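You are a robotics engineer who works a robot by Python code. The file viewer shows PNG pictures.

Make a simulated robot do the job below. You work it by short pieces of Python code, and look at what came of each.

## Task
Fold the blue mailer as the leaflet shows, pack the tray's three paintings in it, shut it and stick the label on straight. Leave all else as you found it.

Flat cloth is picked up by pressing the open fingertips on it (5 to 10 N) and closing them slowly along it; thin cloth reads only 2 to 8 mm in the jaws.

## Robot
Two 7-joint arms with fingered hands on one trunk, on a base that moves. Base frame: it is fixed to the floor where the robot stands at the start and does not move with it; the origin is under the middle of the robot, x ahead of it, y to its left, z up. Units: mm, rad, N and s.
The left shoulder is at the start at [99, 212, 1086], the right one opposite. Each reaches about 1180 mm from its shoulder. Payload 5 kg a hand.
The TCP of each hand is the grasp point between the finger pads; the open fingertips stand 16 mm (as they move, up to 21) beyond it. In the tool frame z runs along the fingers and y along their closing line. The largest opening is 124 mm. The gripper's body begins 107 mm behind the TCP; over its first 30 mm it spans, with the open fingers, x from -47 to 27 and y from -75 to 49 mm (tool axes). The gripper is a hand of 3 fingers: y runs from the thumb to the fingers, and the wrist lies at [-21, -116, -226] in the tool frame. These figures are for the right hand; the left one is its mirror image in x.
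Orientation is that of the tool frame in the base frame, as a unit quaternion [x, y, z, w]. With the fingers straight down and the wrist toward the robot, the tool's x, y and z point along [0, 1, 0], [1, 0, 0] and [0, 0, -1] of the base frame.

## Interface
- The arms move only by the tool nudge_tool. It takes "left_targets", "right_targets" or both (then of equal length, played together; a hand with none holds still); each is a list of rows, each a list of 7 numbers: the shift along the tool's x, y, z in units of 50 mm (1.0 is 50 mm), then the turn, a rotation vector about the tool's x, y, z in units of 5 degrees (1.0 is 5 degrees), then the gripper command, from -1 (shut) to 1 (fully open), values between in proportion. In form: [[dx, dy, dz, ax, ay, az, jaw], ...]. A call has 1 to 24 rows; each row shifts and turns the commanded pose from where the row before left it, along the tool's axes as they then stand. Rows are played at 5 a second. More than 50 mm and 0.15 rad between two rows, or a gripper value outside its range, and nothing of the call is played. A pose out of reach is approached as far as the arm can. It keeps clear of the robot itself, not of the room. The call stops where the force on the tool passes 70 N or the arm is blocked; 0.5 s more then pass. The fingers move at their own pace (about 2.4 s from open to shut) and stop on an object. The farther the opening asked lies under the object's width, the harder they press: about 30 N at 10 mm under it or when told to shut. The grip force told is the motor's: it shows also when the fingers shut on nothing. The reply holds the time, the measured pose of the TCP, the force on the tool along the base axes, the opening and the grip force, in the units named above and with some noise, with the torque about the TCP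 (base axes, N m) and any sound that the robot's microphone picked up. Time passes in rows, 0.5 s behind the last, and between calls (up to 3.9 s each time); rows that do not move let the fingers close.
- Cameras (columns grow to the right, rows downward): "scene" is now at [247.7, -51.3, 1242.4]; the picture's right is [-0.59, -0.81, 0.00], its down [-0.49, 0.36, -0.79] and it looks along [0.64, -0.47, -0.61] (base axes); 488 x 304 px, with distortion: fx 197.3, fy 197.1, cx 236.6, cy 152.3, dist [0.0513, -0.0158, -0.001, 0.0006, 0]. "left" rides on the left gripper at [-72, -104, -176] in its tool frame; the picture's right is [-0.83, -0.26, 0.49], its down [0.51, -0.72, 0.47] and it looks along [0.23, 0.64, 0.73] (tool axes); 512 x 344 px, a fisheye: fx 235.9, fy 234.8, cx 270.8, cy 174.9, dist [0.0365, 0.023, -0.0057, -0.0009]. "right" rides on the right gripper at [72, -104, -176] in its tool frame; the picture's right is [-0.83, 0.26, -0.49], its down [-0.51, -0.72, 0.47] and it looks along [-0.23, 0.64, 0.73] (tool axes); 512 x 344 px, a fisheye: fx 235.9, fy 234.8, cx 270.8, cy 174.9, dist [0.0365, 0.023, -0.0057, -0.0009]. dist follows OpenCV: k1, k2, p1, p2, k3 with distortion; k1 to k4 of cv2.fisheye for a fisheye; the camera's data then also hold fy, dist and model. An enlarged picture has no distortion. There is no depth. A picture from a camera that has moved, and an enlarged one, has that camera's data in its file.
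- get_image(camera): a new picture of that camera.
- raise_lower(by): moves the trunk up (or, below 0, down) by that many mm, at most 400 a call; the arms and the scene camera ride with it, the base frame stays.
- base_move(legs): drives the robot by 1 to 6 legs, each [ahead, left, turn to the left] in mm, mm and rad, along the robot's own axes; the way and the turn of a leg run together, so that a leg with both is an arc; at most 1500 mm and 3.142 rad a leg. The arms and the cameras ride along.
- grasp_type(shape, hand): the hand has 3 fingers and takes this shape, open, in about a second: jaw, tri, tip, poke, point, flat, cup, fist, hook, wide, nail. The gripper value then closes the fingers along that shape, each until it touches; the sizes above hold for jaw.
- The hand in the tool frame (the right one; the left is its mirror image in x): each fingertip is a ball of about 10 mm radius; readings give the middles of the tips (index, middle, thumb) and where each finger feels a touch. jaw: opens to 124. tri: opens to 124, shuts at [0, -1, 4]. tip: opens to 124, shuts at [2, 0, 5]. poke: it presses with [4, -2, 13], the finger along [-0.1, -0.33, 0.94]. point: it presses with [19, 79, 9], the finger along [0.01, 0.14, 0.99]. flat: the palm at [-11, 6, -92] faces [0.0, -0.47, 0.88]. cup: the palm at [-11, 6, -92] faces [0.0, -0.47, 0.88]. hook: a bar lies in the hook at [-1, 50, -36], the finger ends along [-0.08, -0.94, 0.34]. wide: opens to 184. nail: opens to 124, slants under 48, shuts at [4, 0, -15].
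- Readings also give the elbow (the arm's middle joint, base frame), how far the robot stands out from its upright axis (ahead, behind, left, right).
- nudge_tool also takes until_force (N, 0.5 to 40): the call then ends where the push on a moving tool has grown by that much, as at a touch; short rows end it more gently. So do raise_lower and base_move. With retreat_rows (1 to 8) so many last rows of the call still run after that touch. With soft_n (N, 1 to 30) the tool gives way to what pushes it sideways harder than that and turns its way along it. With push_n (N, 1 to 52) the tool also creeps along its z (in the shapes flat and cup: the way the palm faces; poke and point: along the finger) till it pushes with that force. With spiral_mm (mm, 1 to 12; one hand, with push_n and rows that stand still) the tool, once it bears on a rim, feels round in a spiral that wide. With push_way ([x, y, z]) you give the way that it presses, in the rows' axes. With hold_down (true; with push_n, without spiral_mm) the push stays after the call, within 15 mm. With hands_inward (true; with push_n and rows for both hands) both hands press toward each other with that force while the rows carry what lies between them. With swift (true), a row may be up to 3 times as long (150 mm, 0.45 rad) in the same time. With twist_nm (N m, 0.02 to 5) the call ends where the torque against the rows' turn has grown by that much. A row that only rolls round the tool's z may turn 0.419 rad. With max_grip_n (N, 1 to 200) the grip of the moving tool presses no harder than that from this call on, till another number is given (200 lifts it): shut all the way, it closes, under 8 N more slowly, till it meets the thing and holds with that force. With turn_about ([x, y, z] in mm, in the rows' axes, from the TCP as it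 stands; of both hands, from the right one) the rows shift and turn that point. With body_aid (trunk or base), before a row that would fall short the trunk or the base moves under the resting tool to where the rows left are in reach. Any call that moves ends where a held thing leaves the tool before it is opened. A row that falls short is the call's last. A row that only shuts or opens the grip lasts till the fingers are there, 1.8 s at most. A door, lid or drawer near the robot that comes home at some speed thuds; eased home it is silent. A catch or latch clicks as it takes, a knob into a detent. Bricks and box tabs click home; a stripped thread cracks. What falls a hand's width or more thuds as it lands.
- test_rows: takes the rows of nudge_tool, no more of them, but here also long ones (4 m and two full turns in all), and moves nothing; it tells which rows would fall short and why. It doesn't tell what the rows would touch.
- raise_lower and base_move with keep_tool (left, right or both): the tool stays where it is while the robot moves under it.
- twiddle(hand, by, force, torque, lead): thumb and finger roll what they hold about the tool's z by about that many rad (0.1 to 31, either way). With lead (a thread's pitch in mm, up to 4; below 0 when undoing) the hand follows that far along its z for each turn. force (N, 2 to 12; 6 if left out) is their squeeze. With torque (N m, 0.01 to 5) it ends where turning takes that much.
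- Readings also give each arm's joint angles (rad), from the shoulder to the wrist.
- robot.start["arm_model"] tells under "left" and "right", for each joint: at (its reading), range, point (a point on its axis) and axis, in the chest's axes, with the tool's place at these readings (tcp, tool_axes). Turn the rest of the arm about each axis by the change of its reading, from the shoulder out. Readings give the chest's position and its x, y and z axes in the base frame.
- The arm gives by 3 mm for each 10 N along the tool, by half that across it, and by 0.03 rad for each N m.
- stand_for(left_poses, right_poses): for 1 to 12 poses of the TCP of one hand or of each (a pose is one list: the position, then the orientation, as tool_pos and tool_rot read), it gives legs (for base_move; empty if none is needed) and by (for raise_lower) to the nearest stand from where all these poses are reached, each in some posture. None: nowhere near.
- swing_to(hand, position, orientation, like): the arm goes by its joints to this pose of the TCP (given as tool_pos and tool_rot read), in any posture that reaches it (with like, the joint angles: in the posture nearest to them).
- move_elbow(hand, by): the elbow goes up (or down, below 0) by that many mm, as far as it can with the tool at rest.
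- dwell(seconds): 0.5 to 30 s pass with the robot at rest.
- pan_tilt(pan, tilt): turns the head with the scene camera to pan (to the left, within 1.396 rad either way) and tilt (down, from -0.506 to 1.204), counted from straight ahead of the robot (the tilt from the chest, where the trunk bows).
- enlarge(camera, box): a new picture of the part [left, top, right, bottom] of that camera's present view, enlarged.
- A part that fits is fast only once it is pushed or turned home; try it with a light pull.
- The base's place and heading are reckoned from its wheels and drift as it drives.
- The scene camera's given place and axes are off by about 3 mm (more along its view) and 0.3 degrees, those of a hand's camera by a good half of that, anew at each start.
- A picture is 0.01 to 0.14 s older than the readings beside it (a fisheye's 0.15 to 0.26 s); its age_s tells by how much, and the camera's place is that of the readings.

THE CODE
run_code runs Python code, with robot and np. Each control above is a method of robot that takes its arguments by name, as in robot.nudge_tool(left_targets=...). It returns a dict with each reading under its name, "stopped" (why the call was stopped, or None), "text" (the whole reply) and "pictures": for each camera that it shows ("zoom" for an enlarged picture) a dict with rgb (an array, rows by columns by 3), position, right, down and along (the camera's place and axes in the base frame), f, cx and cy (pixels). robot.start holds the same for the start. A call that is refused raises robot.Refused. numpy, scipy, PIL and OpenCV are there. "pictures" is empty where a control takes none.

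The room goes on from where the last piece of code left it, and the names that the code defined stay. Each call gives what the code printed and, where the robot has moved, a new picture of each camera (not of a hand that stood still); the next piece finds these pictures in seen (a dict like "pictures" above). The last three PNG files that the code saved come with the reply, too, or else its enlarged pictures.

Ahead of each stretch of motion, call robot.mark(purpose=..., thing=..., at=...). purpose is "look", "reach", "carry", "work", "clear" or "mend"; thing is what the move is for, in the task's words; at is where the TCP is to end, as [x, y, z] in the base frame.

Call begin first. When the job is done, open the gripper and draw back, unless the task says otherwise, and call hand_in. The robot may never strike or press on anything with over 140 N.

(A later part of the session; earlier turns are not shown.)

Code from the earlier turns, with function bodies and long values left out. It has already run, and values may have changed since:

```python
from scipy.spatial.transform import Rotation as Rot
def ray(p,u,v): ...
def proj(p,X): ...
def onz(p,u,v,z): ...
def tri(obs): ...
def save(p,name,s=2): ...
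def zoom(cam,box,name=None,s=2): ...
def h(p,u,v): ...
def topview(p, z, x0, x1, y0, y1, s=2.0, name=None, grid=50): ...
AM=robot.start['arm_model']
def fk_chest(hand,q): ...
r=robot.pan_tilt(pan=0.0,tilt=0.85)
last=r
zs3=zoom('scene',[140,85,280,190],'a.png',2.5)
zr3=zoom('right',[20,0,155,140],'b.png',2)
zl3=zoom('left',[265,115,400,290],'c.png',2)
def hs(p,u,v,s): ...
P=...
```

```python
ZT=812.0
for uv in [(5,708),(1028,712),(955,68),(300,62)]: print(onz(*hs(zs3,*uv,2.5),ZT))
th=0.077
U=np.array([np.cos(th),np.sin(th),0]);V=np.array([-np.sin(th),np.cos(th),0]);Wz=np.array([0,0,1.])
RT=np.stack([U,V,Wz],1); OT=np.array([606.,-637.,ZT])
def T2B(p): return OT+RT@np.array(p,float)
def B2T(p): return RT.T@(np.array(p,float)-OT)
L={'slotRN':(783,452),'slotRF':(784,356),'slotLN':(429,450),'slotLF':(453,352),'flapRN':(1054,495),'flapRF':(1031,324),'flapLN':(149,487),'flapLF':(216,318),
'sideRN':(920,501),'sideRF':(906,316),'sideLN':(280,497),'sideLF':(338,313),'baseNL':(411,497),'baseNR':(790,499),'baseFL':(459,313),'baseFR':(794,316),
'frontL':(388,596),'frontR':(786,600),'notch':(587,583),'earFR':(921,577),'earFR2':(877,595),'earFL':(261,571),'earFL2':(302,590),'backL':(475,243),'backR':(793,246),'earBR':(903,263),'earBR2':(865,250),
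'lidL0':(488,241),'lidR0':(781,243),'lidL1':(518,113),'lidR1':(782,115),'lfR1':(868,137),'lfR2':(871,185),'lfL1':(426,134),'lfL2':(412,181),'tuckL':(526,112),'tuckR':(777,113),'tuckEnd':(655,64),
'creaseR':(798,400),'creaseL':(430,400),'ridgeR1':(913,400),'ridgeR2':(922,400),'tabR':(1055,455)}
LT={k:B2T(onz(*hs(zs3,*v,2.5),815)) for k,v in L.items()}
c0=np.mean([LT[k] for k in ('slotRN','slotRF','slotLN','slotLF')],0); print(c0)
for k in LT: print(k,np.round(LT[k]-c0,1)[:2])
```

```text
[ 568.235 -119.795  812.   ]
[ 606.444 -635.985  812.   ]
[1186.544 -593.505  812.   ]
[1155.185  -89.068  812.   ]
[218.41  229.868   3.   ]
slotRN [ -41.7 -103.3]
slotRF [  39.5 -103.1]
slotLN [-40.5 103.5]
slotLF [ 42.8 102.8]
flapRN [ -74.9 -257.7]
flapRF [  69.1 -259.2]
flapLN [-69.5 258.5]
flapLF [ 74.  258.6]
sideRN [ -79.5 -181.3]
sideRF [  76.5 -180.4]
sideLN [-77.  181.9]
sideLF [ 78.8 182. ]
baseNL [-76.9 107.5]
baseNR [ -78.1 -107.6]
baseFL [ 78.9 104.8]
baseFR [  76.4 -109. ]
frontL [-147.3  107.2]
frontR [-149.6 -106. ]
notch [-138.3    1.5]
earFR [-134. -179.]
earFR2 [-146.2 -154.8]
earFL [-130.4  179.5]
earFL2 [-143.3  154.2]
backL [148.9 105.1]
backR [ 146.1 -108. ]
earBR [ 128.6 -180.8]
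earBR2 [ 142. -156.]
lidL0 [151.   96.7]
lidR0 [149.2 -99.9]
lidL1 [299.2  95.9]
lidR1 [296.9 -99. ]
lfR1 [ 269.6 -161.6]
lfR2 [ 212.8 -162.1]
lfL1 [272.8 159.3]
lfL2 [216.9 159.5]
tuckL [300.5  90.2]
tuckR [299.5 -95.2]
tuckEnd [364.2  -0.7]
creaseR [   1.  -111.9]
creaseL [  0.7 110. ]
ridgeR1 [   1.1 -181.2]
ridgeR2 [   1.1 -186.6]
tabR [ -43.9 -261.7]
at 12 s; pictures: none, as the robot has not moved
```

```python
D=np.deg2rad
def unit(v): v=np.array(v,float); return v/np.linalg.norm(v)
def Rzy(z,y):
    z=unit(z); y=np.array(y,float); y=unit(y-z*(y@z)); return np.stack([np.cross(y,z),y,z],1)
def Rax(ax,deg): return Rot.from_rotvec(unit(ax)*D(deg)).as_matrix()
uu,vv,ww=np.eye(3)
jaw={'left':1.0,'right':1.0}
def cur(hand,r=None):
    r=r or last
    return B2T(r[hand+'_tool_pos']), RT.T@Rot.from_quat(r[hand+'_tool_rot']).as_matrix()
def interp(start,wps,j0,step=35,rstep=0.13):
    # wps: (p,R[,jaw[,n]]) in table frame -> list of (p,R,jaw)
    out=[]; p0,R0=start
    for w in wps:
        p1=np.array(w[0],float); R1=R0 if w[1] is None else w[1]; j1=w[2] if len(w)>2 and w[2] is not None else j0
        rv=Rot.from_matrix(R0.T@R1).as_rotvec()
        n=max(1,int(np.ceil(np.linalg.norm(p1-p0)/step)),int(np.ceil(np.linalg.norm(rv)/rstep)))
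        if len(w)>3 and w[3]: n=max(w[3],int(np.ceil(np.linalg.norm(p1-p0)/49)),int(np.ceil(np.linalg.norm(rv)/0.148)))
        for i in range(1,n+1):
            s=i/n; out.append((p0+(p1-p0)*s,R0@Rot.from_rotvec(rv*s).as_matrix(),j0+(j1-j0)*s))
        p0,R0,j0=p1,R1,j1
    return out
def torows(start,seq):
    rows=[]; p0,R0=start
    for p,R,j in seq:
        rows.append([float(x) for x in (*(R0.T@(p-p0)/50),*(Rot.from_matrix(R0.T@R).as_rotvec()/D(5)),np.clip(j,-1,1))]); p0,R0=p,R
    return rows
def brief(r):
    s='t=%.1f stopped=%s'%(r['time'],r['stopped'])
    for hd in ('left','right'):
        p,R=cur(hd,r)
        s+='\n %s p=%s z=%s y=%s F=%s w=%.1f g=%.1f q=%s'%(hd[0],np.round(p,1),np.round(R[:,2],2),np.round(R[:,1],2),np.round(RT.T@np.array(r[hd+'_ft_force']),1),r[hd+'_grip_width'],r[hd+'_grip_force'],np.round(r[hd+'_joint angles'],2))
    known=('time','left_tool','right_tool','left_ft','right_ft','left_wrist','right_wrist','left_grip','right_grip','left_shape','right_shape','left_fingertips','right_fingertips','left_joint','right_joint','left_elbow','right_elbow','trunk travel','robot x','stands out','chest ','head pan')
    for l in r['text'].split('\n'):
        if not l.startswith(known): s+='\n  | '+l
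    print(s)
def go(left=None,right=None,step=35,rstep=0.13,test=False,quiet=False,**kw):
    global last
    seqs={}; st={}
    for hd,w in (('left',left),('right',right)):
        if w is not None:
            st[hd]=cur(hd); seqs[hd]=interp(st[hd],w,jaw[hd],step,rstep)
    n=max(len(s) for s in seqs.values())
    for hd in seqs: seqs[hd]+= [seqs[hd][-1]]*(n-len(seqs[hd]))
    rows={hd:torows(st[hd],seqs[hd]) for hd in seqs}
    if test:
        if n>24:
            k=int(np.ceil(n/24)); idx=sorted(set(list(range(k-1,n,k))+[n-1]))[-24:]
            rows={hd:torows(st[hd],[seqs[hd][i] for i in idx]) for hd in seqs}
        print(n,'rows:',robot.test_rows(**{hd+'_targets':rows[hd] for hd in rows})['text']); return
    for i in range(0,n,24):
        r=robot.nudge_tool(**{hd+'_targets':rows[hd][i:i+24] for hd in rows},**kw); last=r
        for hd in rows: jaw[hd]=rows[hd][min(i+23,n-1)][6]
        if r['stopped']: break
    if not quiet: brief(r)
    return r
def mark(purpose,thing,pT): robot.mark(purpose=purpose,thing=thing,at=[float(x) for x in np.round(T2B(pT),0)])
def fkT(hand,q,r=None):
    r=r or last; C=np.array(r['chest axes']).T; c=np.array(r['chest position'])
    p,R,pts_,axs=fk_chest(hand,q)
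    return B2T(C@p+c), RT.T@C@R, (RT.T@((C@pts_.T).T+c-OT).T).T, (RT.T@C@axs.T).T
def ik(hand,p,R,q0,it=60,r=None,null=0.05):
    q=np.array(q0,float); rg=np.array(AM[hand]['range']); mid=rg.mean(1); hw=(rg[:,1]-rg[:,0])/2
    for k in range(it):
        pp,RR,pts_,axs=fkT(hand,q,r)
        e=np.r_[(p-pp)/300,Rot.from_matrix(R@RR.T).as_rotvec()]
        J=np.vstack([np.cross(axs,pp-pts_).T/300,axs.T])
        s=(q-mid)/hw; Wt=np.diag(1/(1+20*np.abs(s)**10))
        Jp=Wt@J.T@np.linalg.inv(J@Wt@J.T+1e-3*np.eye(6))
        dq=Jp@e+(np.eye(7)-Jp@J)@(-null*s**5*(k<it-8))
        q=np.clip(q+dq*min(1,0.3/max(1e-9,np.abs(dq).max())),rg[:,0],rg[:,1])
    pp,RR,pts_,_=fkT(hand,q,r)
    return q,np.linalg.norm(p-pp),np.linalg.norm(Rot.from_matrix(R@RR.T).as_rotvec()),pts_
def sim(hand,wps,q0=None,start=None,every=4,r=None):
    q=np.array(q0 if q0 is not None else last[hand+'_joint angles']); seq=interp(start or cur(hand),wps,1,45,0.15)
    for i,(p,R,_) in enumerate(seq):
        q,ep,er,pts_=ik(hand,p,R,q,it=16,r=r)
        if i%every==every-1 or i==len(seq)-1 or ep>4: print(i,np.round(p),'q',np.round(q,2),'err %.1f %.2f'%(ep,er),'elbow',np.round(pts_[3]),'wrist',np.round(pts_[5]))
    return q
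Rhold=Rax(vv,-38)@Rzy(-ww,-vv)
print(Rhold[:,2])
sim('left',[((213,230,60),Rhold),((213,230,15),Rhold),((47,75,15),Rhold)])
go(left=[((213,230,60),Rhold),((213,230,15),Rhold),((47,75,15),Rhold)],test=True)
dT=unit([0,.88,.47]); nT=unit([0,-.47,.88])
def Rflat(d,n):
    A=Rzy(dT,nT); Bm=Rzy(d,n); return Bm@A.T
tipF=np.array([0,131,-24.])
for name,n0 in (('palm down',-ww),('palm up',ww)):
    print(name); wps=[]
    for ang in (0,30,60,90,125):
        Rr=Rax(vv,-ang); R=Rr@Rflat(unit([0,1,.25]),n0); tip=np.array([130,-15,3])+Rr@np.array([55,0,-14])
        wps.append((tip-R@tipF,R))
    sim('right',wps,every=3)
```

```text
[ 0.616  0.    -0.788]
3 [ 74. 133. 302.] q [ 1.88  0.71 -1.37  2.16  0.86 -1.41  0.88] err 0.0 0.00 elbow [-150.  609.  441.] wrist [-63. 181. 511.]
7 [143. 181. 181.] q [ 1.72  0.84 -1.47  2.02  0.79 -0.87  0.21] err 0.0 0.00 elbow [-200.  657.  387.] wrist [  5. 264. 377.]
11 [213. 230.  60.] q [ 1.72  0.83 -1.68  1.69  1.33 -0.4  -0.88] err 0.0 0.00 elbow [-199.  655.  379.] wrist [ 91. 346. 251.]
15 [130. 152.  15.] q [ 1.48  0.79 -1.52  1.86  0.81 -0.54 -0.48] err 0.0 0.00 elbow [-215.  639.  300.] wrist [  8. 268. 206.]
18 [47. 75. 15.] q [ 1.33  0.7  -1.42  2.03  0.53 -0.75 -0.28] err 0.0 0.00 elbow [-223.  607.  241.] wrist [-75. 191. 206.]
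22 rows: every row is in reach
left fingertips at the last pose, as now bent (base frame): [[647.0, -628.0, 818.0], [667.0, -628.0, 832.0], [642.0, -485.0, 825.0]]
palm down
2 [   3. -452.  234.] q [ 1.14  1.74 -0.92  1.88  1.92 -0.62 -0.26] err 0.0 0.00 elbow [-555. -574.  525.] wrist [-122. -534.  439.]
5 [  49. -363.  146.] q [ 1.16  1.52 -1.04  1.77  2.26 -0.56 -0.81] err 0.0 0.00 elbow [-486. -574.  445.] wrist [ -65. -504.  325.]
8 [  94. -274.   59.] q [ 0.87  1.17 -0.69  1.55  2.3  -0.8  -1.19] err 0.0 0.00 elbow [-417. -529.  298.] wrist [  11. -463.  207.]
11 [ 140. -185.  -29.] q [ 0.91  0.74 -0.51  1.17  2.14 -1.21 -1.49] err 0.0 0.00 elbow [-332. -409.  169.] wrist [ 103. -408.   88.]
14 [ 185.  -96. -117.] q [ 1.32  0.3  -0.59  0.16  2.03 -1.68 -2.12] err 1.1 0.00 elbow [-151. -220.  213.] wrist [ 205. -333.  -26.]
17 [224. -96. -84.] q [ 1.2   0.37 -0.44  0.49  1.99 -1.57 -2.31] err 0.0 0.00 elbow [-192. -257.  178.] wrist [ 210. -333.    7.]
20 [249. -96. -41.] q [ 1.1   0.38 -0.26  0.71  1.9  -1.54 -2.55] err 0.0 0.00 elbow [-222. -264.  149.] wrist [ 201. -333.   37.]
23 [258. -96.   8.] q [ 1.01  0.3   0.02  0.89  1.73 -1.59 -2.8 ] err 0.0 0.00 elbow [-246. -239.  117.] wrist [ 184. -333.   61.]
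26 [250. -96.  58.] q [ 0.96  0.17  0.28  1.05  1.57 -1.71 -3.  ] err 3.7 0.08 elbow [-260. -190.   90.] wrist [ 160. -333.   80.]
27 [239. -96.  70.] q [ 0.93  0.15  0.32  1.11  1.57 -1.73 -3.  ] err 7.8 0.17 elbow [-270. -181.   81.] wrist [ 146. -333.   81.]
28 [228. -96.  81.] q [ 0.91  0.13  0.36  1.16  1.57 -1.76 -3.  ] err 12.0 0.27 elbow [-279. -171.   73.] wrist [ 134. -333.   83.]
29 [218. -96.  93.] q [ 0.89  0.1   0.39  1.21  1.57 -1.79 -3.  ] err 16.2 0.36 elbow [-286. -161.   67.] wrist [ 122. -332.   84.]
30 [207. -96. 105.] q [ 0.87  0.08  0.43  1.25  1.57 -1.82 -3.  ] err 20.5 0.46 elbow [-292. -150.   62.] wrist [ 112. -332.   86.]
31 [197. -96. 117.] q [ 0.86  0.05  0.46  1.28  1.57 -1.85 -3.  ] err 24.8 0.56 elbow [-296. -140.   58.] wrist [ 102. -332.   88.]
palm up
2 [  -8. -480.  280.] q [ 0.98  1.54 -0.46  1.65  1.79 -1.31  0.21] err 0.0 0.00 elbow [-494. -576.  465.] wrist [ -53. -571.  513.]
5 [  26. -419.  238.] q [ 1.22  1.26 -0.64  1.38  1.87 -1.63  0.34] err 0.0 0.00 elbow [-393. -546.  377.] wrist [  45. -579.  436.]
8 [  60. -359.  197.] q [ 1.42  1.09 -1.01  1.09  2.19 -1.72  0.4 ] err 0.0 0.00 elbow [-314. -507.  357.] wrist [ 123. -571.  322.]
11 [  94. -298.  155.] q [ 1.41  0.85 -1.1   0.75  2.45 -1.89  0.49] err 0.0 0.00 elbow [-242. -437.  303.] wrist [ 173. -538.  186.]
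13 [ 117. -258.  127.] q [ 1.38  0.66 -1.12  0.47  2.62 -2.01  0.57] err 4.8 0.02 elbow [-198. -367.  263.] wrist [ 189. -499.   91.]
14 [ 128. -237.  113.] q [ 1.38  0.55 -1.15  0.3   2.73 -2.01  0.61] err 22.9 0.11 elbow [-177. -322.  246.] wrist [ 188. -475.   47.]
15 [ 140. -217.  100.] q [ 1.33  0.51 -1.03  0.28  2.74 -2.01  0.73] err 18.3 0.13 elbow [-180. -302.  224.] wrist [ 179. -447.    8.]
16 [ 151. -197.   86.] q [ 1.27  0.46 -0.88  0.28  2.73 -2.01  0.85] err 11.7 0.13 elbow [-185. -284.  203.] wrist [ 169. -417.  -28.]
17 [ 162. -177.   72.] q [ 1.22  0.41 -0.74  0.28  2.72 -2.01  0.96] err 9.5 0.11 elbow [-191. -265.  182.] wrist [ 159. -383.  -61.]
18 [ 174. -156.   58.] q [ 1.16  0.35 -0.59  0.3   2.71 -2.01  1.08] err 16.4 0.08 elbow [-201. -245.  161.] wrist [ 147. -345.  -94.]
19 [ 185. -136.   44.] q [ 1.12  0.29 -0.44  0.3   2.69 -2.01  1.19] err 25.8 0.05 elbow [-209. -220.  143.] wrist [ 135. -306. -124.]
20 [ 178. -136.   50.] q [ 1.12  0.31 -0.51  0.33  2.72 -2.01  1.08] err 29.5 0.09 elbow [-210. -228.  145.] wrist [ 143. -308. -112.]
21 [ 171. -136.   55.] q [ 1.15  0.33 -0.6   0.33  2.75 -2.01  0.95] err 29.2 0.15 elbow [-203. -233.  153.] wrist [ 153. -311.  -98.]
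22 [ 164. -136.   61.] q [ 1.18  0.34 -0.69  0.33  2.78 -2.01  0.81] err 30.2 0.20 elbow [-196. -237.  163.] wrist [ 165. -314.  -82.]
23 [ 157. -136.   66.] q [ 1.22  0.36 -0.79  0.33  2.8  -2.01  0.67] err 32.0 0.24 elbow [-187. -241.  175.] wrist [ 177. -317.  -65.]
24 [ 148. -136.   67.] q [ 1.25  0.37 -0.9   0.33  2.81 -2.01  0.51] err 34.7 0.28 elbow [-180. -245.  186.] wrist [ 188. -319.  -49.]
25 [ 139. -136.   69.] q [ 1.29  0.38 -1.02  0.33  2.82 -2.01  0.35] err 36.6 0.31 elbow [-172. -248.  198.] wrist [ 200. -320.  -32.]
26 [ 131. -136.   70.] q [ 1.33  0.39 -1.13  0.33  2.82 -2.01  0.18] err 37.4 0.32 elbow [-164. -250.  210.] wrist [ 212. -321.  -14.]
27 [ 122. -136.   71.] q [ 1.37  0.4  -1.25  0.33  2.83 -2.01  0.01] err 36.7 0.32 elbow [-155. -251.  223.] wrist [ 224. -320.    5.]
28 [ 114. -136.   68.] q [ 1.41  0.4  -1.37  0.33  2.83 -2.01 -0.17] err 35.3 0.31 elbow [-148. -252.  235.] wrist [ 234. -318.   20.]
29 [ 105. -136.   65.] q [ 1.45  0.4  -1.47  0.33  2.82 -2.01 -0.34] err 32.2 0.29 elbow [-141. -251.  246.] wrist [ 243. -316.   34.]
30 [  97. -136.   61.] q [ 1.48  0.4  -1.56  0.33  2.81 -2.01 -0.5 ] err 28.1 0.25 elbow [-136. -250.  255.] wrist [ 251. -313.   48.]
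31 [  89. -136.   58.] q [ 1.51  0.4  -1.64  0.33  2.8  -2.01 -0.64] err 24.3 0.21 elbow [-131. -249.  264.] wrist [ 257. -312.   59.]
32 [  84. -136.   51.] q [ 1.53  0.39 -1.7   0.33  2.8  -2.01 -0.77] err 21.9 0.16 elbow [-127. -246.  270.] wrist [ 262. -308.   67.]
33 [  79. -136.   45.] q [ 1.53  0.37 -1.7   0.31  2.75 -2.01 -0.89] err 25.1 0.11 elbow [-123. -239.  271.] wrist [ 267. -305.   73.]
35 [  70. -136.   31.] q [ 1.48  0.56 -1.42  0.69  2.48 -1.88 -0.94] err 0.0 0.00 elbow [-159. -321.  276.] wrist [ 248. -303.  102.]
36 [  65. -136.   24.] q [ 1.45  0.62 -1.34  0.82  2.39 -1.78 -0.97] err 0.0 0.00 elbow [-178. -349.  274.] wrist [ 233. -303.  116.]
at 12 s; pictures: scene
```

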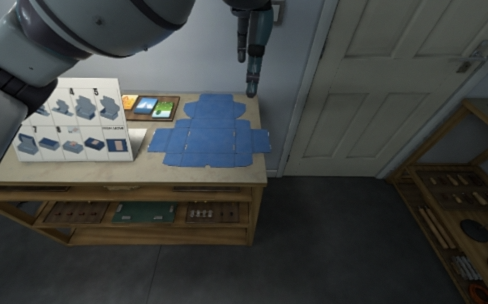

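```python
Rhold=Rax(uu,-2.6)@Rax(vv,-38)@Rzy(-ww,-vv)
tl=np.array(last['left_fingertips']); print((Rhold@tl.T).T)
Rr0=Rflat(unit([0.35,1,0.1]),-ww)
tip0=np.array([185,-190,30.])
wl=[((150,215,170),Rhold),((213,255,45),Rhold,1,5)]
wr=[(tip0-Rr0@tipF,Rr0,1,16)]
go(left=wl,right=wr,test=True)
mark('reach','blue mailer',(213,255,45))
last=robot.grasp_type(shape='flat',hand='right'); print(last['right_fingertips'])
go(left=wl,right=wr)
```

```text
[[ -3.551 -71.118  -5.391]
 [ 15.029 -71.364   9.024]
 [  1.224  71.725  -5.476]]
18 rows: every row is in reach
left fingertips at the last pose, as now bent (base frame): [[799.0, -437.0, 851.0], [819.0, -436.0, 866.0], [794.0, -294.0, 852.0]]
right fingertips at the last pose, as now bent (base frame): [[788.0, -842.0, 787.0], [812.0, -847.0, 787.0], [766.0, -960.0, 709.0]]
[[14.8, 113.3, -22.6], [-13.9, 127.5, -20.2], [60.5, 63.4, -54.6]]
t=17.6 stopped=None
 l p=[212.5 255.   44.7] z=[ 0.62 -0.03 -0.79] y=[-0.   -1.    0.04] F=[-0.4  0.3  0.7] w=123.8 g=0.1 q=[ 1.57  0.87 -1.51  1.67  1.46 -0.43 -1.09]
 r p=[ 151.9 -278.9  -60.8] z=[ 0.18  0.52 -0.83] y=[0.28 0.79 0.55] F=[ 0.3 -0.7 -0.6] w=0.0 g=0.2 q=[ 1.09  0.87 -0.88  0.95  2.49 -1.19 -1.82]
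  | left joints allow a turn about the tool's z of: [3.491, -4.887]
  | right joints allow a turn about the tool's z of: [1.222, -1.396]
at 18 s; pictures: scene, right, left
```

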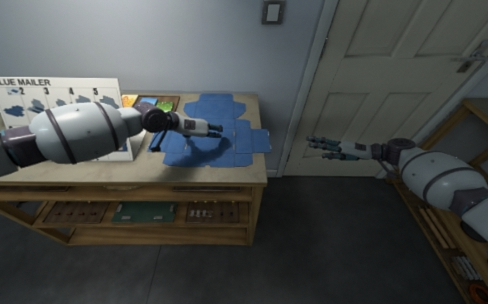

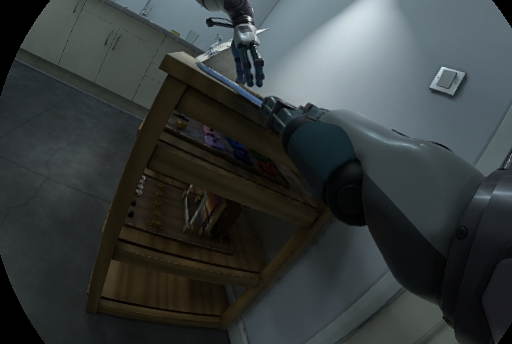

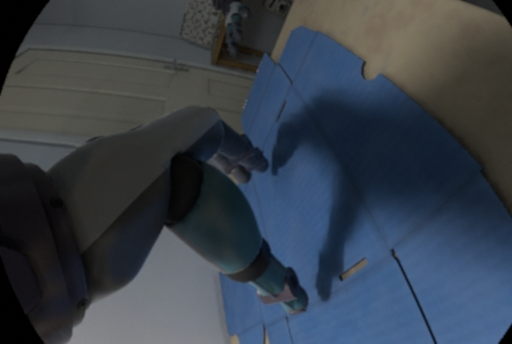

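```python
za=zoom('scene',[300,115,420,190],'a.png',2.5)
zb=zoom('scene',[120,90,240,170],'b.png',2.5)
zc=zoom('right',[185,0,300,115],'c.png',2)
p,R=cur('left'); print('left cam',p+R@np.array([-72,-104,-176]))
p,R=cur('right'); print((p+(R@np.array(last['right_fingertips']).T).T)); print(proj(za,[T2B(p+R@np.array(t)) for t in last['right_fingertips']])*2.5)
print(last['chest position'])
```

```text
left cam [ 47.357 363.122 134.14 ]
[[ 162.98  -195.71    29.957]
 [ 197.599 -193.365   31.442]
 [ 111.39  -237.166   24.32 ]]
[[141.448 302.819]
 [115.885 239.295]
 [277.689 409.874]]
[45.8, -566.3, 1288.3]
at 18 s; pictures: a.png, b.png, c.png
```

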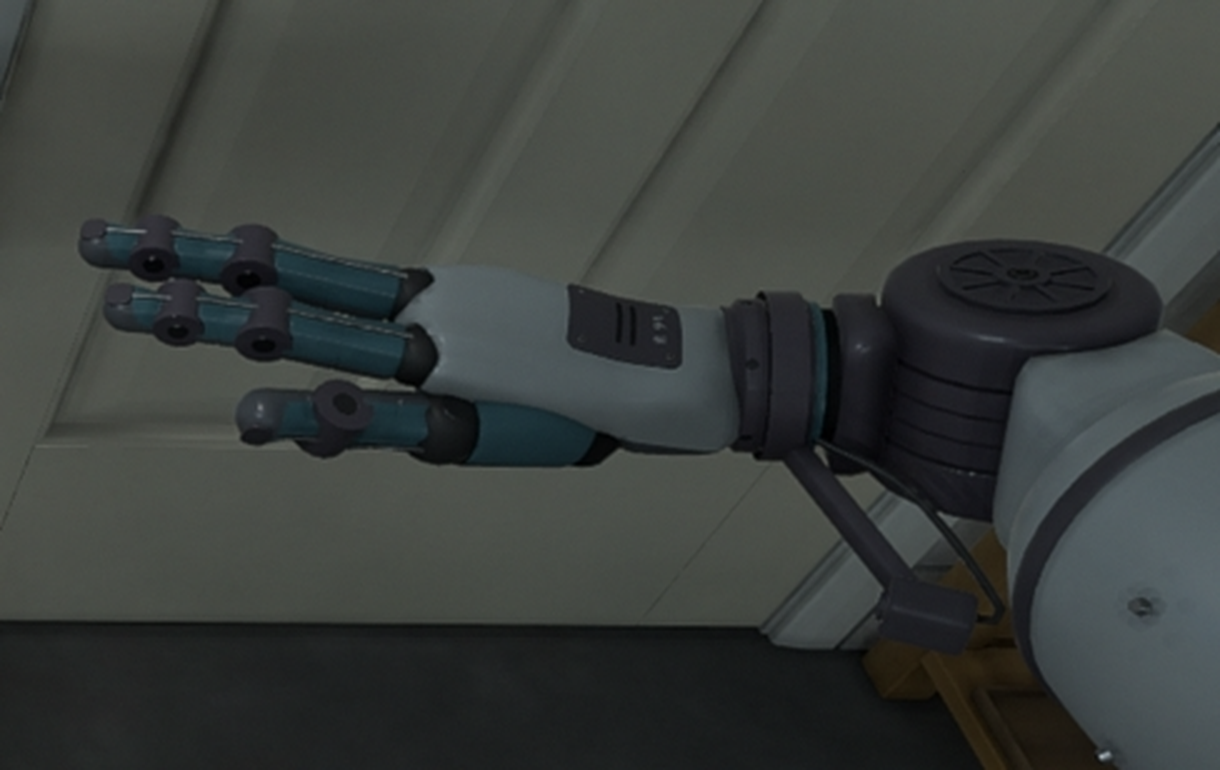

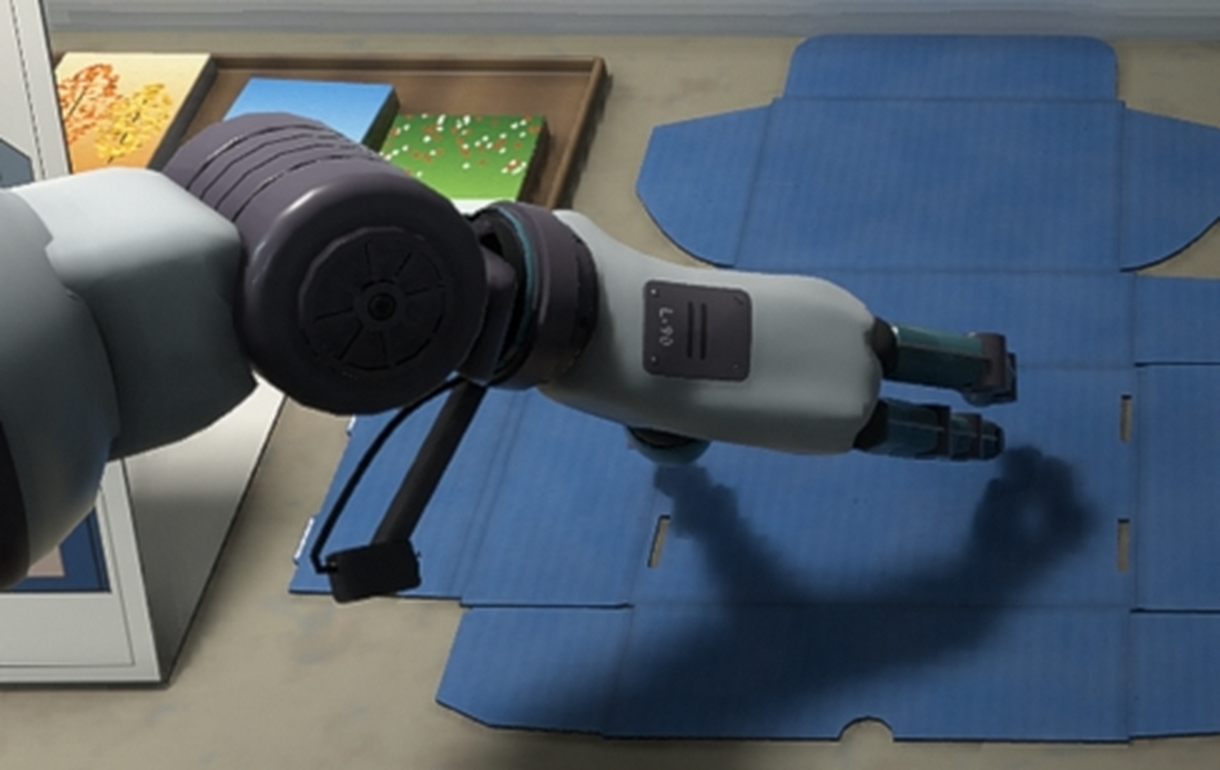

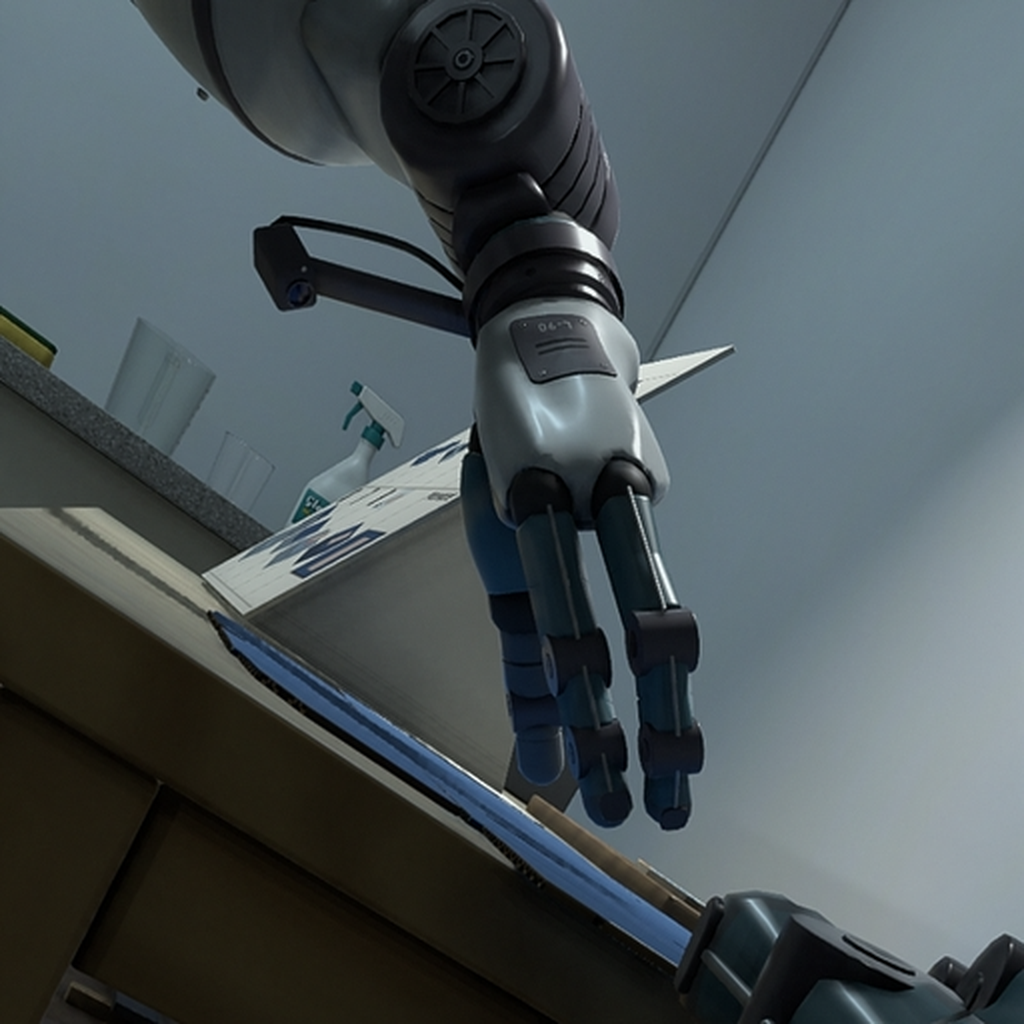

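```python
tipI=np.array([14.8,113.3,-22.6]); tipM=np.array([-13.9,127.5,-20.2]); tipTh=np.array([60.5,63.4,-54.6])
def backpose(ang,yaw,pitch,s,b,c,off=11.5):
    Rr=Rax(vv,-ang)
    d=np.array([np.sin(D(yaw))*np.cos(D(pitch)),np.cos(D(yaw))*np.cos(D(pitch)),np.sin(D(pitch))])
    R=Rr@Rflat(d,ww); tip=np.array([c[0]+78,c[1]+b,1.5])+Rr@np.array([s,0,-off])
    return tip-R@tipI,R
cB=(52,75)
for yaw0 in (25,35):
    print('yaw',yaw0)
    P0=backpose(0,yaw0,6,62,-180,cB,off=22)
    q=sim('right',[(P0[0]+[-30,-70,0],P0[1])],every=6)
    wps=[backpose(a,yaw0*(1-min(a,90)/90),6,62,-97,cB) for a in (0,15,30,45,60,75,90,105,125)]
    sim('right',wps,q0=q,start=(P0[0]+[-30,-70,0],P0[1]),every=3)
```

```text
yaw 25
4 [ 141. -273.  -36.] q [ 1.36  0.52 -0.71  0.16  2.19 -1.83 -1.35] err 7.1 0.02 elbow [-171. -315.  242.] wrist [ 165. -514.   34.]
5 [ 139. -272.  -31.] q [ 1.45  0.44 -0.84  0.03  2.26 -1.94 -1.32] err 49.9 0.10 elbow [-139. -278.  266.] wrist [ 195. -481.   56.]
6 [ 137. -271.  -26.] q [ 1.42  0.47 -0.9   0.03  2.38 -1.96 -1.15] err 36.9 0.05 elbow [-151. -289.  253.] wrist [ 171. -504.   37.]
7 [ 135. -270.  -21.] q [ 1.4   0.48 -0.94  0.03  2.47 -1.98 -1.  ] err 39.9 0.06 elbow [-157. -292.  245.] wrist [ 159. -510.   24.]
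8 [ 133. -269.  -16.] q [ 1.38  0.47 -0.96  0.03  2.54 -2.01 -0.86] err 45.5 0.08 elbow [-159. -290.  240.] wrist [ 154. -507.   14.]
9 [ 131. -268.  -11.] q [ 1.37  0.47 -0.96  0.03  2.59 -2.01 -0.72] err 44.6 0.11 elbow [-162. -288.  233.] wrist [ 148. -503.    1.]
10 [ 129. -267.   -6.] q [ 1.35  0.46 -0.94  0.03  2.63 -2.01 -0.57] err 43.0 0.14 elbow [-166. -286.  226.] wrist [ 141. -499.  -13.]
11 [ 127. -266.   -1.] q [ 1.33  0.46 -0.9   0.03  2.65 -2.01 -0.41] err 40.4 0.16 elbow [-170. -284.  218.] wrist [ 132. -495.  -29.]
12 [ 125. -265.    4.] q [ 1.3   0.45 -0.84  0.03  2.67 -2.01 -0.26] err 36.5 0.17 elbow [-175. -282.  210.] wrist [ 122. -489.  -46.]
13 [ 123. -264.    8.] q [ 1.28  0.44 -0.78  0.03  2.68 -2.01 -0.1 ] err 31.3 0.17 elbow [-180. -280.  202.] wrist [ 112. -483.  -63.]
14 [ 120. -263.   13.] q [ 1.25  0.43 -0.71  0.03  2.69 -2.01  0.05] err 25.0 0.16 elbow [-185. -278.  194.] wrist [ 101. -476.  -80.]
15 [ 118. -262.   18.] q [ 1.23  0.42 -0.63  0.03  2.68 -2.01  0.2 ] err 23.9 0.14 elbow [-187. -274.  188.] wrist [  96. -465.  -94.]
16 [ 116. -261.   23.] q [ 1.21  0.4  -0.5   0.03  2.62 -2.01  0.35] err 21.5 0.12 elbow [-191. -270.  181.] wrist [  86. -452. -113.]
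17 [ 114. -259.   28.] q [ 1.1   0.42 -0.29  0.18  2.53 -2.01  0.56] err 4.0 0.03 elbow [-224. -282.  152.] wrist [  71. -449. -133.]
20 [ 108. -256.   43.] q [ 0.71  0.31  0.24  0.87  2.33 -1.7   1.28] err 0.0 0.00 elbow [-366. -254.   47.] wrist [   7. -421. -122.]
2 [ 130. -141.   51.] q [ 0.69  0.15  0.26  1.02  2.19 -1.58  1.3 ] err 0.0 0.00 elbow [-370. -177.   25.] wrist [  30. -307. -114.]
5 [ 130. -107.   55.] q [ 0.84  0.18  0.1   0.77  2.28 -1.78  0.99] err 0.0 0.00 elbow [-305. -189.   57.] wrist [  88. -279. -127.]
8 [ 117. -112.   57.] q [ 1.19  0.28 -0.63  0.23  2.68 -2.01  0.4 ] err 22.8 0.12 elbow [-187. -211.  157.] wrist [ 155. -294. -112.]
9 [ 112. -113.   57.] q [ 1.21  0.32 -0.79  0.28  2.75 -2.01  0.28] err 18.5 0.15 elbow [-186. -225.  165.] wrist [ 167. -303.  -92.]
10 [ 107. -114.   57.] q [ 1.24  0.36 -0.92  0.33  2.77 -2.01  0.14] err 16.5 0.17 elbow [-182. -239.  175.] wrist [ 181. -309.  -69.]
11 [ 102. -115.   56.] q [ 1.28  0.38 -1.06  0.33  2.79 -2.01 -0.01] err 19.1 0.19 elbow [-173. -245.  189.] wrist [ 195. -313.  -47.]
12 [  96. -116.   55.] q [ 1.33  0.39 -1.18  0.33  2.79 -2.01 -0.16] err 19.8 0.19 elbow [-164. -248.  204.] wrist [ 209. -315.  -26.]
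13 [  90. -117.   54.] q [ 1.38  0.38 -1.31  0.31  2.79 -2.01 -0.32] err 23.4 0.19 elbow [-152. -244.  219.] wrist [ 223. -316.   -6.]
14 [  84. -118.   51.] q [ 1.41  0.38 -1.39  0.3   2.77 -2.01 -0.46] err 25.8 0.15 elbow [-145. -242.  229.] wrist [ 234. -314.   10.]
15 [  78. -118.   49.] q [ 1.44  0.41 -1.43  0.37  2.73 -2.01 -0.57] err 17.9 0.08 elbow [-143. -256.  240.] wrist [ 242. -311.   29.]
17 [  67. -118.   34.] q [ 1.38  0.53 -1.22  0.63  2.5  -1.92 -0.7 ] err 0.0 0.00 elbow [-172. -309.  235.] wrist [ 233. -311.   56.]
20 [  60. -118.   10.] q [ 1.3   0.64 -1.08  0.89  2.32 -1.73 -0.9 ] err 0.0 0.00 elbow [-210. -357.  228.] wrist [ 208. -311.   88.]
yaw 35
4 [ 138. -271.  -36.] q [ 1.34  0.52 -0.65  0.16  2.2  -1.84 -1.37] err 6.1 0.02 elbow [-176. -315.  236.] wrist [ 156. -516.   21.]
5 [ 136. -269.  -31.] q [ 1.4   0.47 -0.74  0.03  2.27 -1.92 -1.31] err 25.7 0.04 elbow [-153. -292.  251.] wrist [ 164. -503.   25.]
6 [ 133. -268.  -26.] q [ 1.4   0.46 -0.82  0.03  2.38 -1.97 -1.18] err 42.2 0.06 elbow [-152. -287.  249.] wrist [ 168. -496.   26.]
7 [ 130. -266.  -21.] q [ 1.37  0.48 -0.84  0.03  2.47 -1.98 -1.02] err 35.5 0.05 elbow [-163. -294.  236.] wrist [ 145. -510.    3.]
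8 [ 127. -265.  -16.] q [ 1.35  0.47 -0.84  0.03  2.53 -2.01 -0.88] err 39.5 0.07 elbow [-166. -292.  229.] wrist [ 138. -507.  -10.]
9 [ 125. -263.  -11.] q [ 1.33  0.47 -0.82  0.03  2.58 -2.01 -0.73] err 37.8 0.09 elbow [-170. -289.  222.] wrist [ 131. -502.  -24.]
10 [ 122. -261.   -6.] q [ 1.31  0.46 -0.79  0.03  2.61 -2.01 -0.59] err 35.2 0.11 elbow [-174. -287.  214.] wrist [ 122. -496.  -40.]
11 [ 119. -260.   -1.] q [ 1.28  0.45 -0.74  0.03  2.63 -2.01 -0.44] err 31.4 0.12 elbow [-179. -284.  206.] wrist [ 112. -489.  -58.]
12 [ 116. -258.    4.] q [ 1.26  0.44 -0.67  0.03  2.64 -2.01 -0.29] err 26.3 0.12 elbow [-184. -281.  197.] wrist [ 102. -481.  -76.]
13 [ 114. -257.    8.] q [ 1.24  0.42 -0.6   0.03  2.64 -2.01 -0.15] err 27.4 0.10 elbow [-185. -275.  192.] wrist [ 100. -467.  -89.]
14 [ 111. -255.   13.] q [ 1.25  0.39 -0.52  0.03  2.6  -2.01 -0.02] err 44.6 0.08 elbow [-180. -264.  191.] wrist [ 110. -443.  -93.]
15 [ 108. -253.   18.] q [ 1.11  0.41 -0.26  0.16  2.49 -2.01  0.2 ] err 6.8 0.02 elbow [-221. -280.  154.] wrist [  70. -448. -135.]
17 [ 103. -250.   28.] q [ 0.84  0.36  0.12  0.62  2.37 -1.81  0.67] err 0.0 0.00 elbow [-315. -269.   77.] wrist [  35. -426. -143.]
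20 [  95. -246.   43.] q [ 0.61  0.19  0.4   1.07  2.23 -1.56  1.29] err 0.0 0.00 elbow [-409. -203.   17.] wrist [ -33. -391. -122.]
2 [ 117. -131.   51.] q [ 0.6   0.04  0.36  1.18  2.12 -1.46  1.27] err 0.0 0.00 elbow [-411. -128.    6.] wrist [ -11. -276. -114.]
5 [119. -99.  52.] q [ 0.75  0.09  0.25  0.91  2.21 -1.69  0.99] err 0.0 0.00 elbow [-343. -149.   32.] wrist [  53. -256. -137.]
8 [ 110. -107.   52.] q [ 1.12  0.27 -0.48  0.31  2.64 -2.01  0.4 ] err 14.1 0.06 elbow [-207. -210.  136.] wrist [ 139. -281. -131.]
9 [ 107. -110.   52.] q [ 1.17  0.3  -0.7   0.29  2.74 -2.01  0.26] err 17.3 0.13 elbow [-195. -219.  152.] wrist [ 154. -291. -111.]
10 [ 103. -112.   52.] q [ 1.21  0.34 -0.86  0.31  2.77 -2.01  0.12] err 18.2 0.17 elbow [-187. -231.  166.] wrist [ 170. -302.  -87.]
11 [  99. -113.   52.] q [ 1.26  0.37 -1.    0.33  2.78 -2.01 -0.02] err 19.2 0.19 elbow [-179. -242.  181.] wrist [ 187. -308.  -61.]
12 [  94. -115.   51.] q [ 1.31  0.38 -1.14  0.33  2.79 -2.01 -0.17] err 20.3 0.19 elbow [-168. -246.  197.] wrist [ 203. -313.  -36.]
13 [  89. -116.   51.] q [ 1.36  0.39 -1.28  0.33  2.79 -2.01 -0.32] err 21.0 0.18 elbow [-156. -248.  214.] wrist [ 219. -315.  -12.]
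14 [  84. -117.   50.] q [ 1.41  0.38 -1.38  0.31  2.78 -2.01 -0.46] err 23.7 0.15 elbow [-147. -245.  227.] wrist [ 232. -314.    7.]
15 [  78. -118.   49.] q [ 1.44  0.41 -1.43  0.37  2.73 -2.01 -0.57] err 17.9 0.08 elbow [-143. -256.  240.] wrist [ 242. -311.   29.]
17 [  67. -118.   34.] q [ 1.38  0.53 -1.22  0.63  2.5  -1.92 -0.7 ] err 0.0 0.00 elbow [-172. -309.  235.] wrist [ 233. -311.   56.]
20 [  60. -118.   10.] q [ 1.3   0.64 -1.08  0.89  2.32 -1.73 -0.9 ] err 0.0 0.00 elbow [-210. -357.  228.] wrist [ 208. -311.   88.]
at 18 s; pictures: none, as the robot has not moved
```

```python
class Box:
    def __init__(s,u,v,deg): s.c=np.array([u,v,0.]); s.deg=deg; s.R=Rax(ww,deg)
    def P(s,p): return s.c+s.R@np.array(p,float)
    def W(s,p,R,*rest): return (s.P(p),s.R@R,*rest)
    def inv(s,p): return s.R.T@(np.array(p,float)-s.c)
def backpose(bx,ang,yaw,pitch,s,b,off=11.5):
    Rr=Rax(vv,-ang)
    d=np.array([np.sin(D(yaw))*np.cos(D(pitch)),np.cos(D(yaw))*np.cos(D(pitch)),np.sin(D(pitch))])
    R=Rr@Rflat(d,ww); tip=np.array([78,b,1.5])+Rr@np.array([s,0,-off])
    return bx.W(tip-R@tipI,R)
bx=Box(100,118,-35)
for t in (tipI,tipM,tipTh):
    P0=backpose(bx,0,0,6,64,-94); x=P0[0]+P0[1]@t; print(x,bx.inv(x))
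P0=backpose(bx,0,0,6,64,-210,off=25)
q=sim('right',[P0],every=4)
wps=[backpose(bx,a,0,6,64,-94) for a in (0,15,30,45,60,75,90,105,125)]
sim('right',wps,q0=q,start=P0,every=3)
go(right=[P0]+wps,test=True)
sim('left',[((213,255,18),Rhold),bx.W((-5,25,18),Rhold)])
```

```text
[162.403 -40.448 -10.   ] [142. -94. -10.]
[146.958 -12.47  -13.12 ] [113.3   -79.941 -13.12 ]
[ 166.414 -114.396  -20.869] [ 187.7   -152.274  -20.869]
3 [ 128. -265.  -42.] q [ 1.16  0.63 -0.58  0.54  2.22 -1.67 -1.35] err 0.0 0.00 elbow [-241. -364.  197.] wrist [ 142. -509.   29.]
6 [ 111. -255.  -27.] q [ 1.3   0.5  -0.63  0.15  2.26 -1.93 -1.12] err 7.8 0.02 elbow [-181. -307.  220.] wrist [ 142. -503.  -11.]
7 [ 105. -251.  -22.] q [ 1.32  0.47 -0.67  0.05  2.32 -1.99 -1.03] err 12.9 0.03 elbow [-170. -293.  224.] wrist [ 135. -498.  -23.]
8 [  99. -248.  -18.] q [ 1.32  0.45 -0.73  0.03  2.42 -2.01 -0.9 ] err 14.5 0.05 elbow [-170. -285.  218.] wrist [ 130. -489.  -35.]
9 [  93. -244.  -13.] q [ 1.3   0.44 -0.75  0.03  2.5  -2.01 -0.77] err 17.8 0.07 elbow [-173. -279.  210.] wrist [ 126. -479.  -49.]
10 [  87. -241.   -8.] q [ 1.27  0.43 -0.71  0.03  2.52 -2.01 -0.62] err 13.7 0.09 elbow [-180. -277.  200.] wrist [ 111. -475.  -70.]
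11 [  81. -237.   -3.] q [ 1.22  0.43 -0.62  0.08  2.53 -2.01 -0.46] err 10.2 0.09 elbow [-193. -281.  185.] wrist [  97. -468.  -92.]
12 [  75. -234.    2.] q [ 1.14  0.44 -0.51  0.18  2.53 -2.01 -0.28] err 6.2 0.05 elbow [-216. -287.  164.] wrist [  86. -457. -112.]
15 [  58. -223.   16.] q [ 0.8   0.4  -0.02  0.68  2.42 -1.85  0.36] err 0.0 0.00 elbow [-332. -282.   74.] wrist [  29. -420. -143.]
19 [  34. -209.   35.] q [ 0.5   0.17  0.36  1.18  2.27 -1.59  1.13] err 0.0 0.00 elbow [-457. -192.    4.] wrist [ -73. -364. -136.]
20 [  28. -206.   40.] q [ 0.44  0.12  0.41  1.29  2.23 -1.52  1.31] err 0.0 0.00 elbow [-484. -169.   -4.] wrist [ -99. -351. -125.]
2 [  95. -111.   54.] q [ 0.54  0.01  0.34  1.27  2.12 -1.43  1.28] err 0.0 0.00 elbow [-438. -117.   -1.] wrist [ -33. -256. -112.]
5 [ 75. -97.  68.] q [ 0.59  0.1   0.27  1.21  2.12 -1.56  0.94] err 0.0 0.00 elbow [-412. -154.    8.] wrist [   1. -280.  -93.]
8 [ 53. -82.  73.] q [ 0.62  0.21  0.14  1.22  2.12 -1.6   0.61] err 0.0 0.00 elbow [-400. -205.   20.] wrist [  26. -297.  -59.]
11 [ 31. -66.  66.] q [ 0.63  0.33  0.01  1.29  2.09 -1.57  0.3 ] err 0.0 0.00 elbow [-397. -252.   35.] wrist [  39. -307.  -17.]
14 [ 12. -53.  51.] q [ 0.62  0.42 -0.08  1.4   2.   -1.5   0.03] err 0.0 0.00 elbow [-405. -291.   48.] wrist [  37. -305.   29.]
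17 [  1. -45.  28.] q [ 0.6   0.49 -0.13  1.53  1.86 -1.4  -0.2 ] err 0.0 0.00 elbow [-419. -319.   58.] wrist [  23. -295.   69.]
19 [ -3. -42.  12.] q [ 0.57  0.52 -0.15  1.62  1.77 -1.32 -0.32] err 0.0 0.00 elbow [-432. -333.   62.] wrist [   7. -284.   89.]
52 rows: right hand would fall short: row 3, 4, 5, 6, 7, 8, 9, 10 (row 3: the arm is stretched; short by 20.0 mm and 0.384 rad; another posture of the arm reaches the last pose; with body_aid the robot looks for a place from which the rows are in reach)
right fingertips at the last pose, as now bent (base frame): [[699.0, -619.0, 879.0], [721.0, -617.0, 852.0], [658.0, -661.0, 911.0]]
3 [151. 187.  18.] q [ 1.44  0.82 -1.39  1.67  1.8  -0.6  -1.67] err 0.0 0.00 elbow [-228.  650.  294.] wrist [ 82. 347. 203.]
5 [110. 141.  18.] q [ 1.39  0.76 -1.31  1.67  1.87 -0.79 -1.87] err 0.0 0.00 elbow [-222.  629.  269.] wrist [ 82. 313. 203.]
at 18 s; pictures: scene
```

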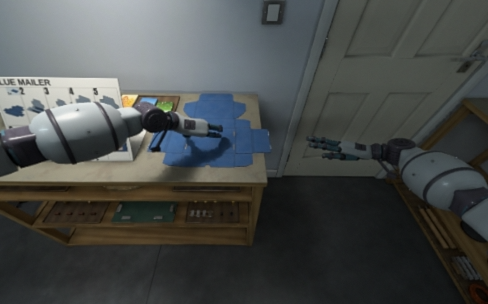

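```python
mark('reach','blue mailer',(213,255,18))
r=go(left=[((213,255,26),Rhold,1,1),((213,255,10),Rhold,1,8)],until_force=4)
print(r['left_fingertips'])
p,R=cur('left'); print(p+(R@np.array(r['left_fingertips']).T).T)
```

```text
t=19.5 stopped=stopped in row 4 (left hand): the force on the tool changed by as much as was asked; the commanded pose now lies on the row's line, as far along as the tool got
 l p=[213.8 255.2  24.9] z=[ 0.61 -0.03 -0.79] y=[ 0.   -1.    0.04] F=[-0.2 -0.2  2.7] w=116.6 g=0.2 q=[ 1.54  0.86 -1.51  1.64  1.45 -0.41 -1.11]
 r p=[ 151.8 -279.   -61. ] z=[ 0.18  0.52 -0.83] y=[0.28 0.79 0.55] F=[-0.4 -0.1  0.5] w=0.0 g=0.1 q=[ 1.09  0.87 -0.88  0.95  2.49 -1.19 -1.82]
  | left_touch: [[-14.0, 71.2, 11.0], -, [-5.3, -76.4, 10.0]]
  | left joints allow a turn about the tool's z of: [3.491, -4.887]
  | stopped in row 4 (left hand): the force on the tool changed by as much as was asked; the commanded pose now lies on the row's line, as far along as the tool got
[[-8.0, 71.3, 3.5], [15.4, 71.7, 4.7], [0.9, -73.1, 1.4]]
[[209.72  183.647  20.214]
 [228.93  183.841  33.634]
 [215.21  328.228  21.292]]
at 20 s; pictures: scene, left
```

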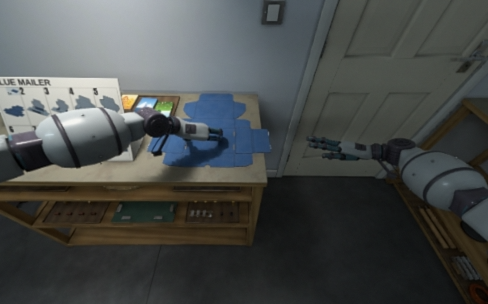

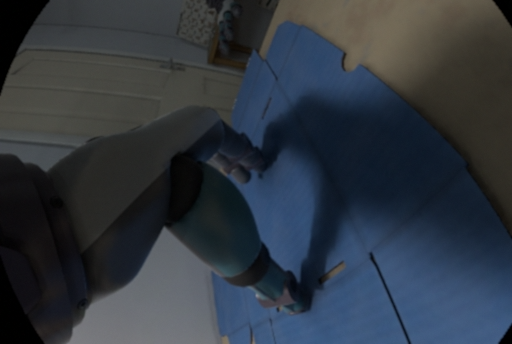

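```python
zs4=zoom('scene',[185,105,280,170],'a.png',2.5)
zl4=zoom('left',[230,10,400,180],'b.png',2)
zl5=zoom('left',[280,220,420,344],'c.png',2)
p,R=cur('left'); tl=[T2B(p+R@np.array(t)) for t in last['left_fingertips']]
print(proj(zs4,tl)*2.5+.75); print(proj(zl4,tl)*2+.5); print(proj(zl5,tl)*2+.5)
```

```text
[[470.927 393.649]
 [471.03  330.64 ]
 [ 77.555 380.655]]
[[ 191.142  962.965]
 [ 115.012 1013.698]
 [ 357.877 1640.295]]
[[ -96.095 -260.762]
 [-182.513 -202.913]
 [  97.052  507.833]]
at 23 s; pictures: a.png, b.png, c.png
```

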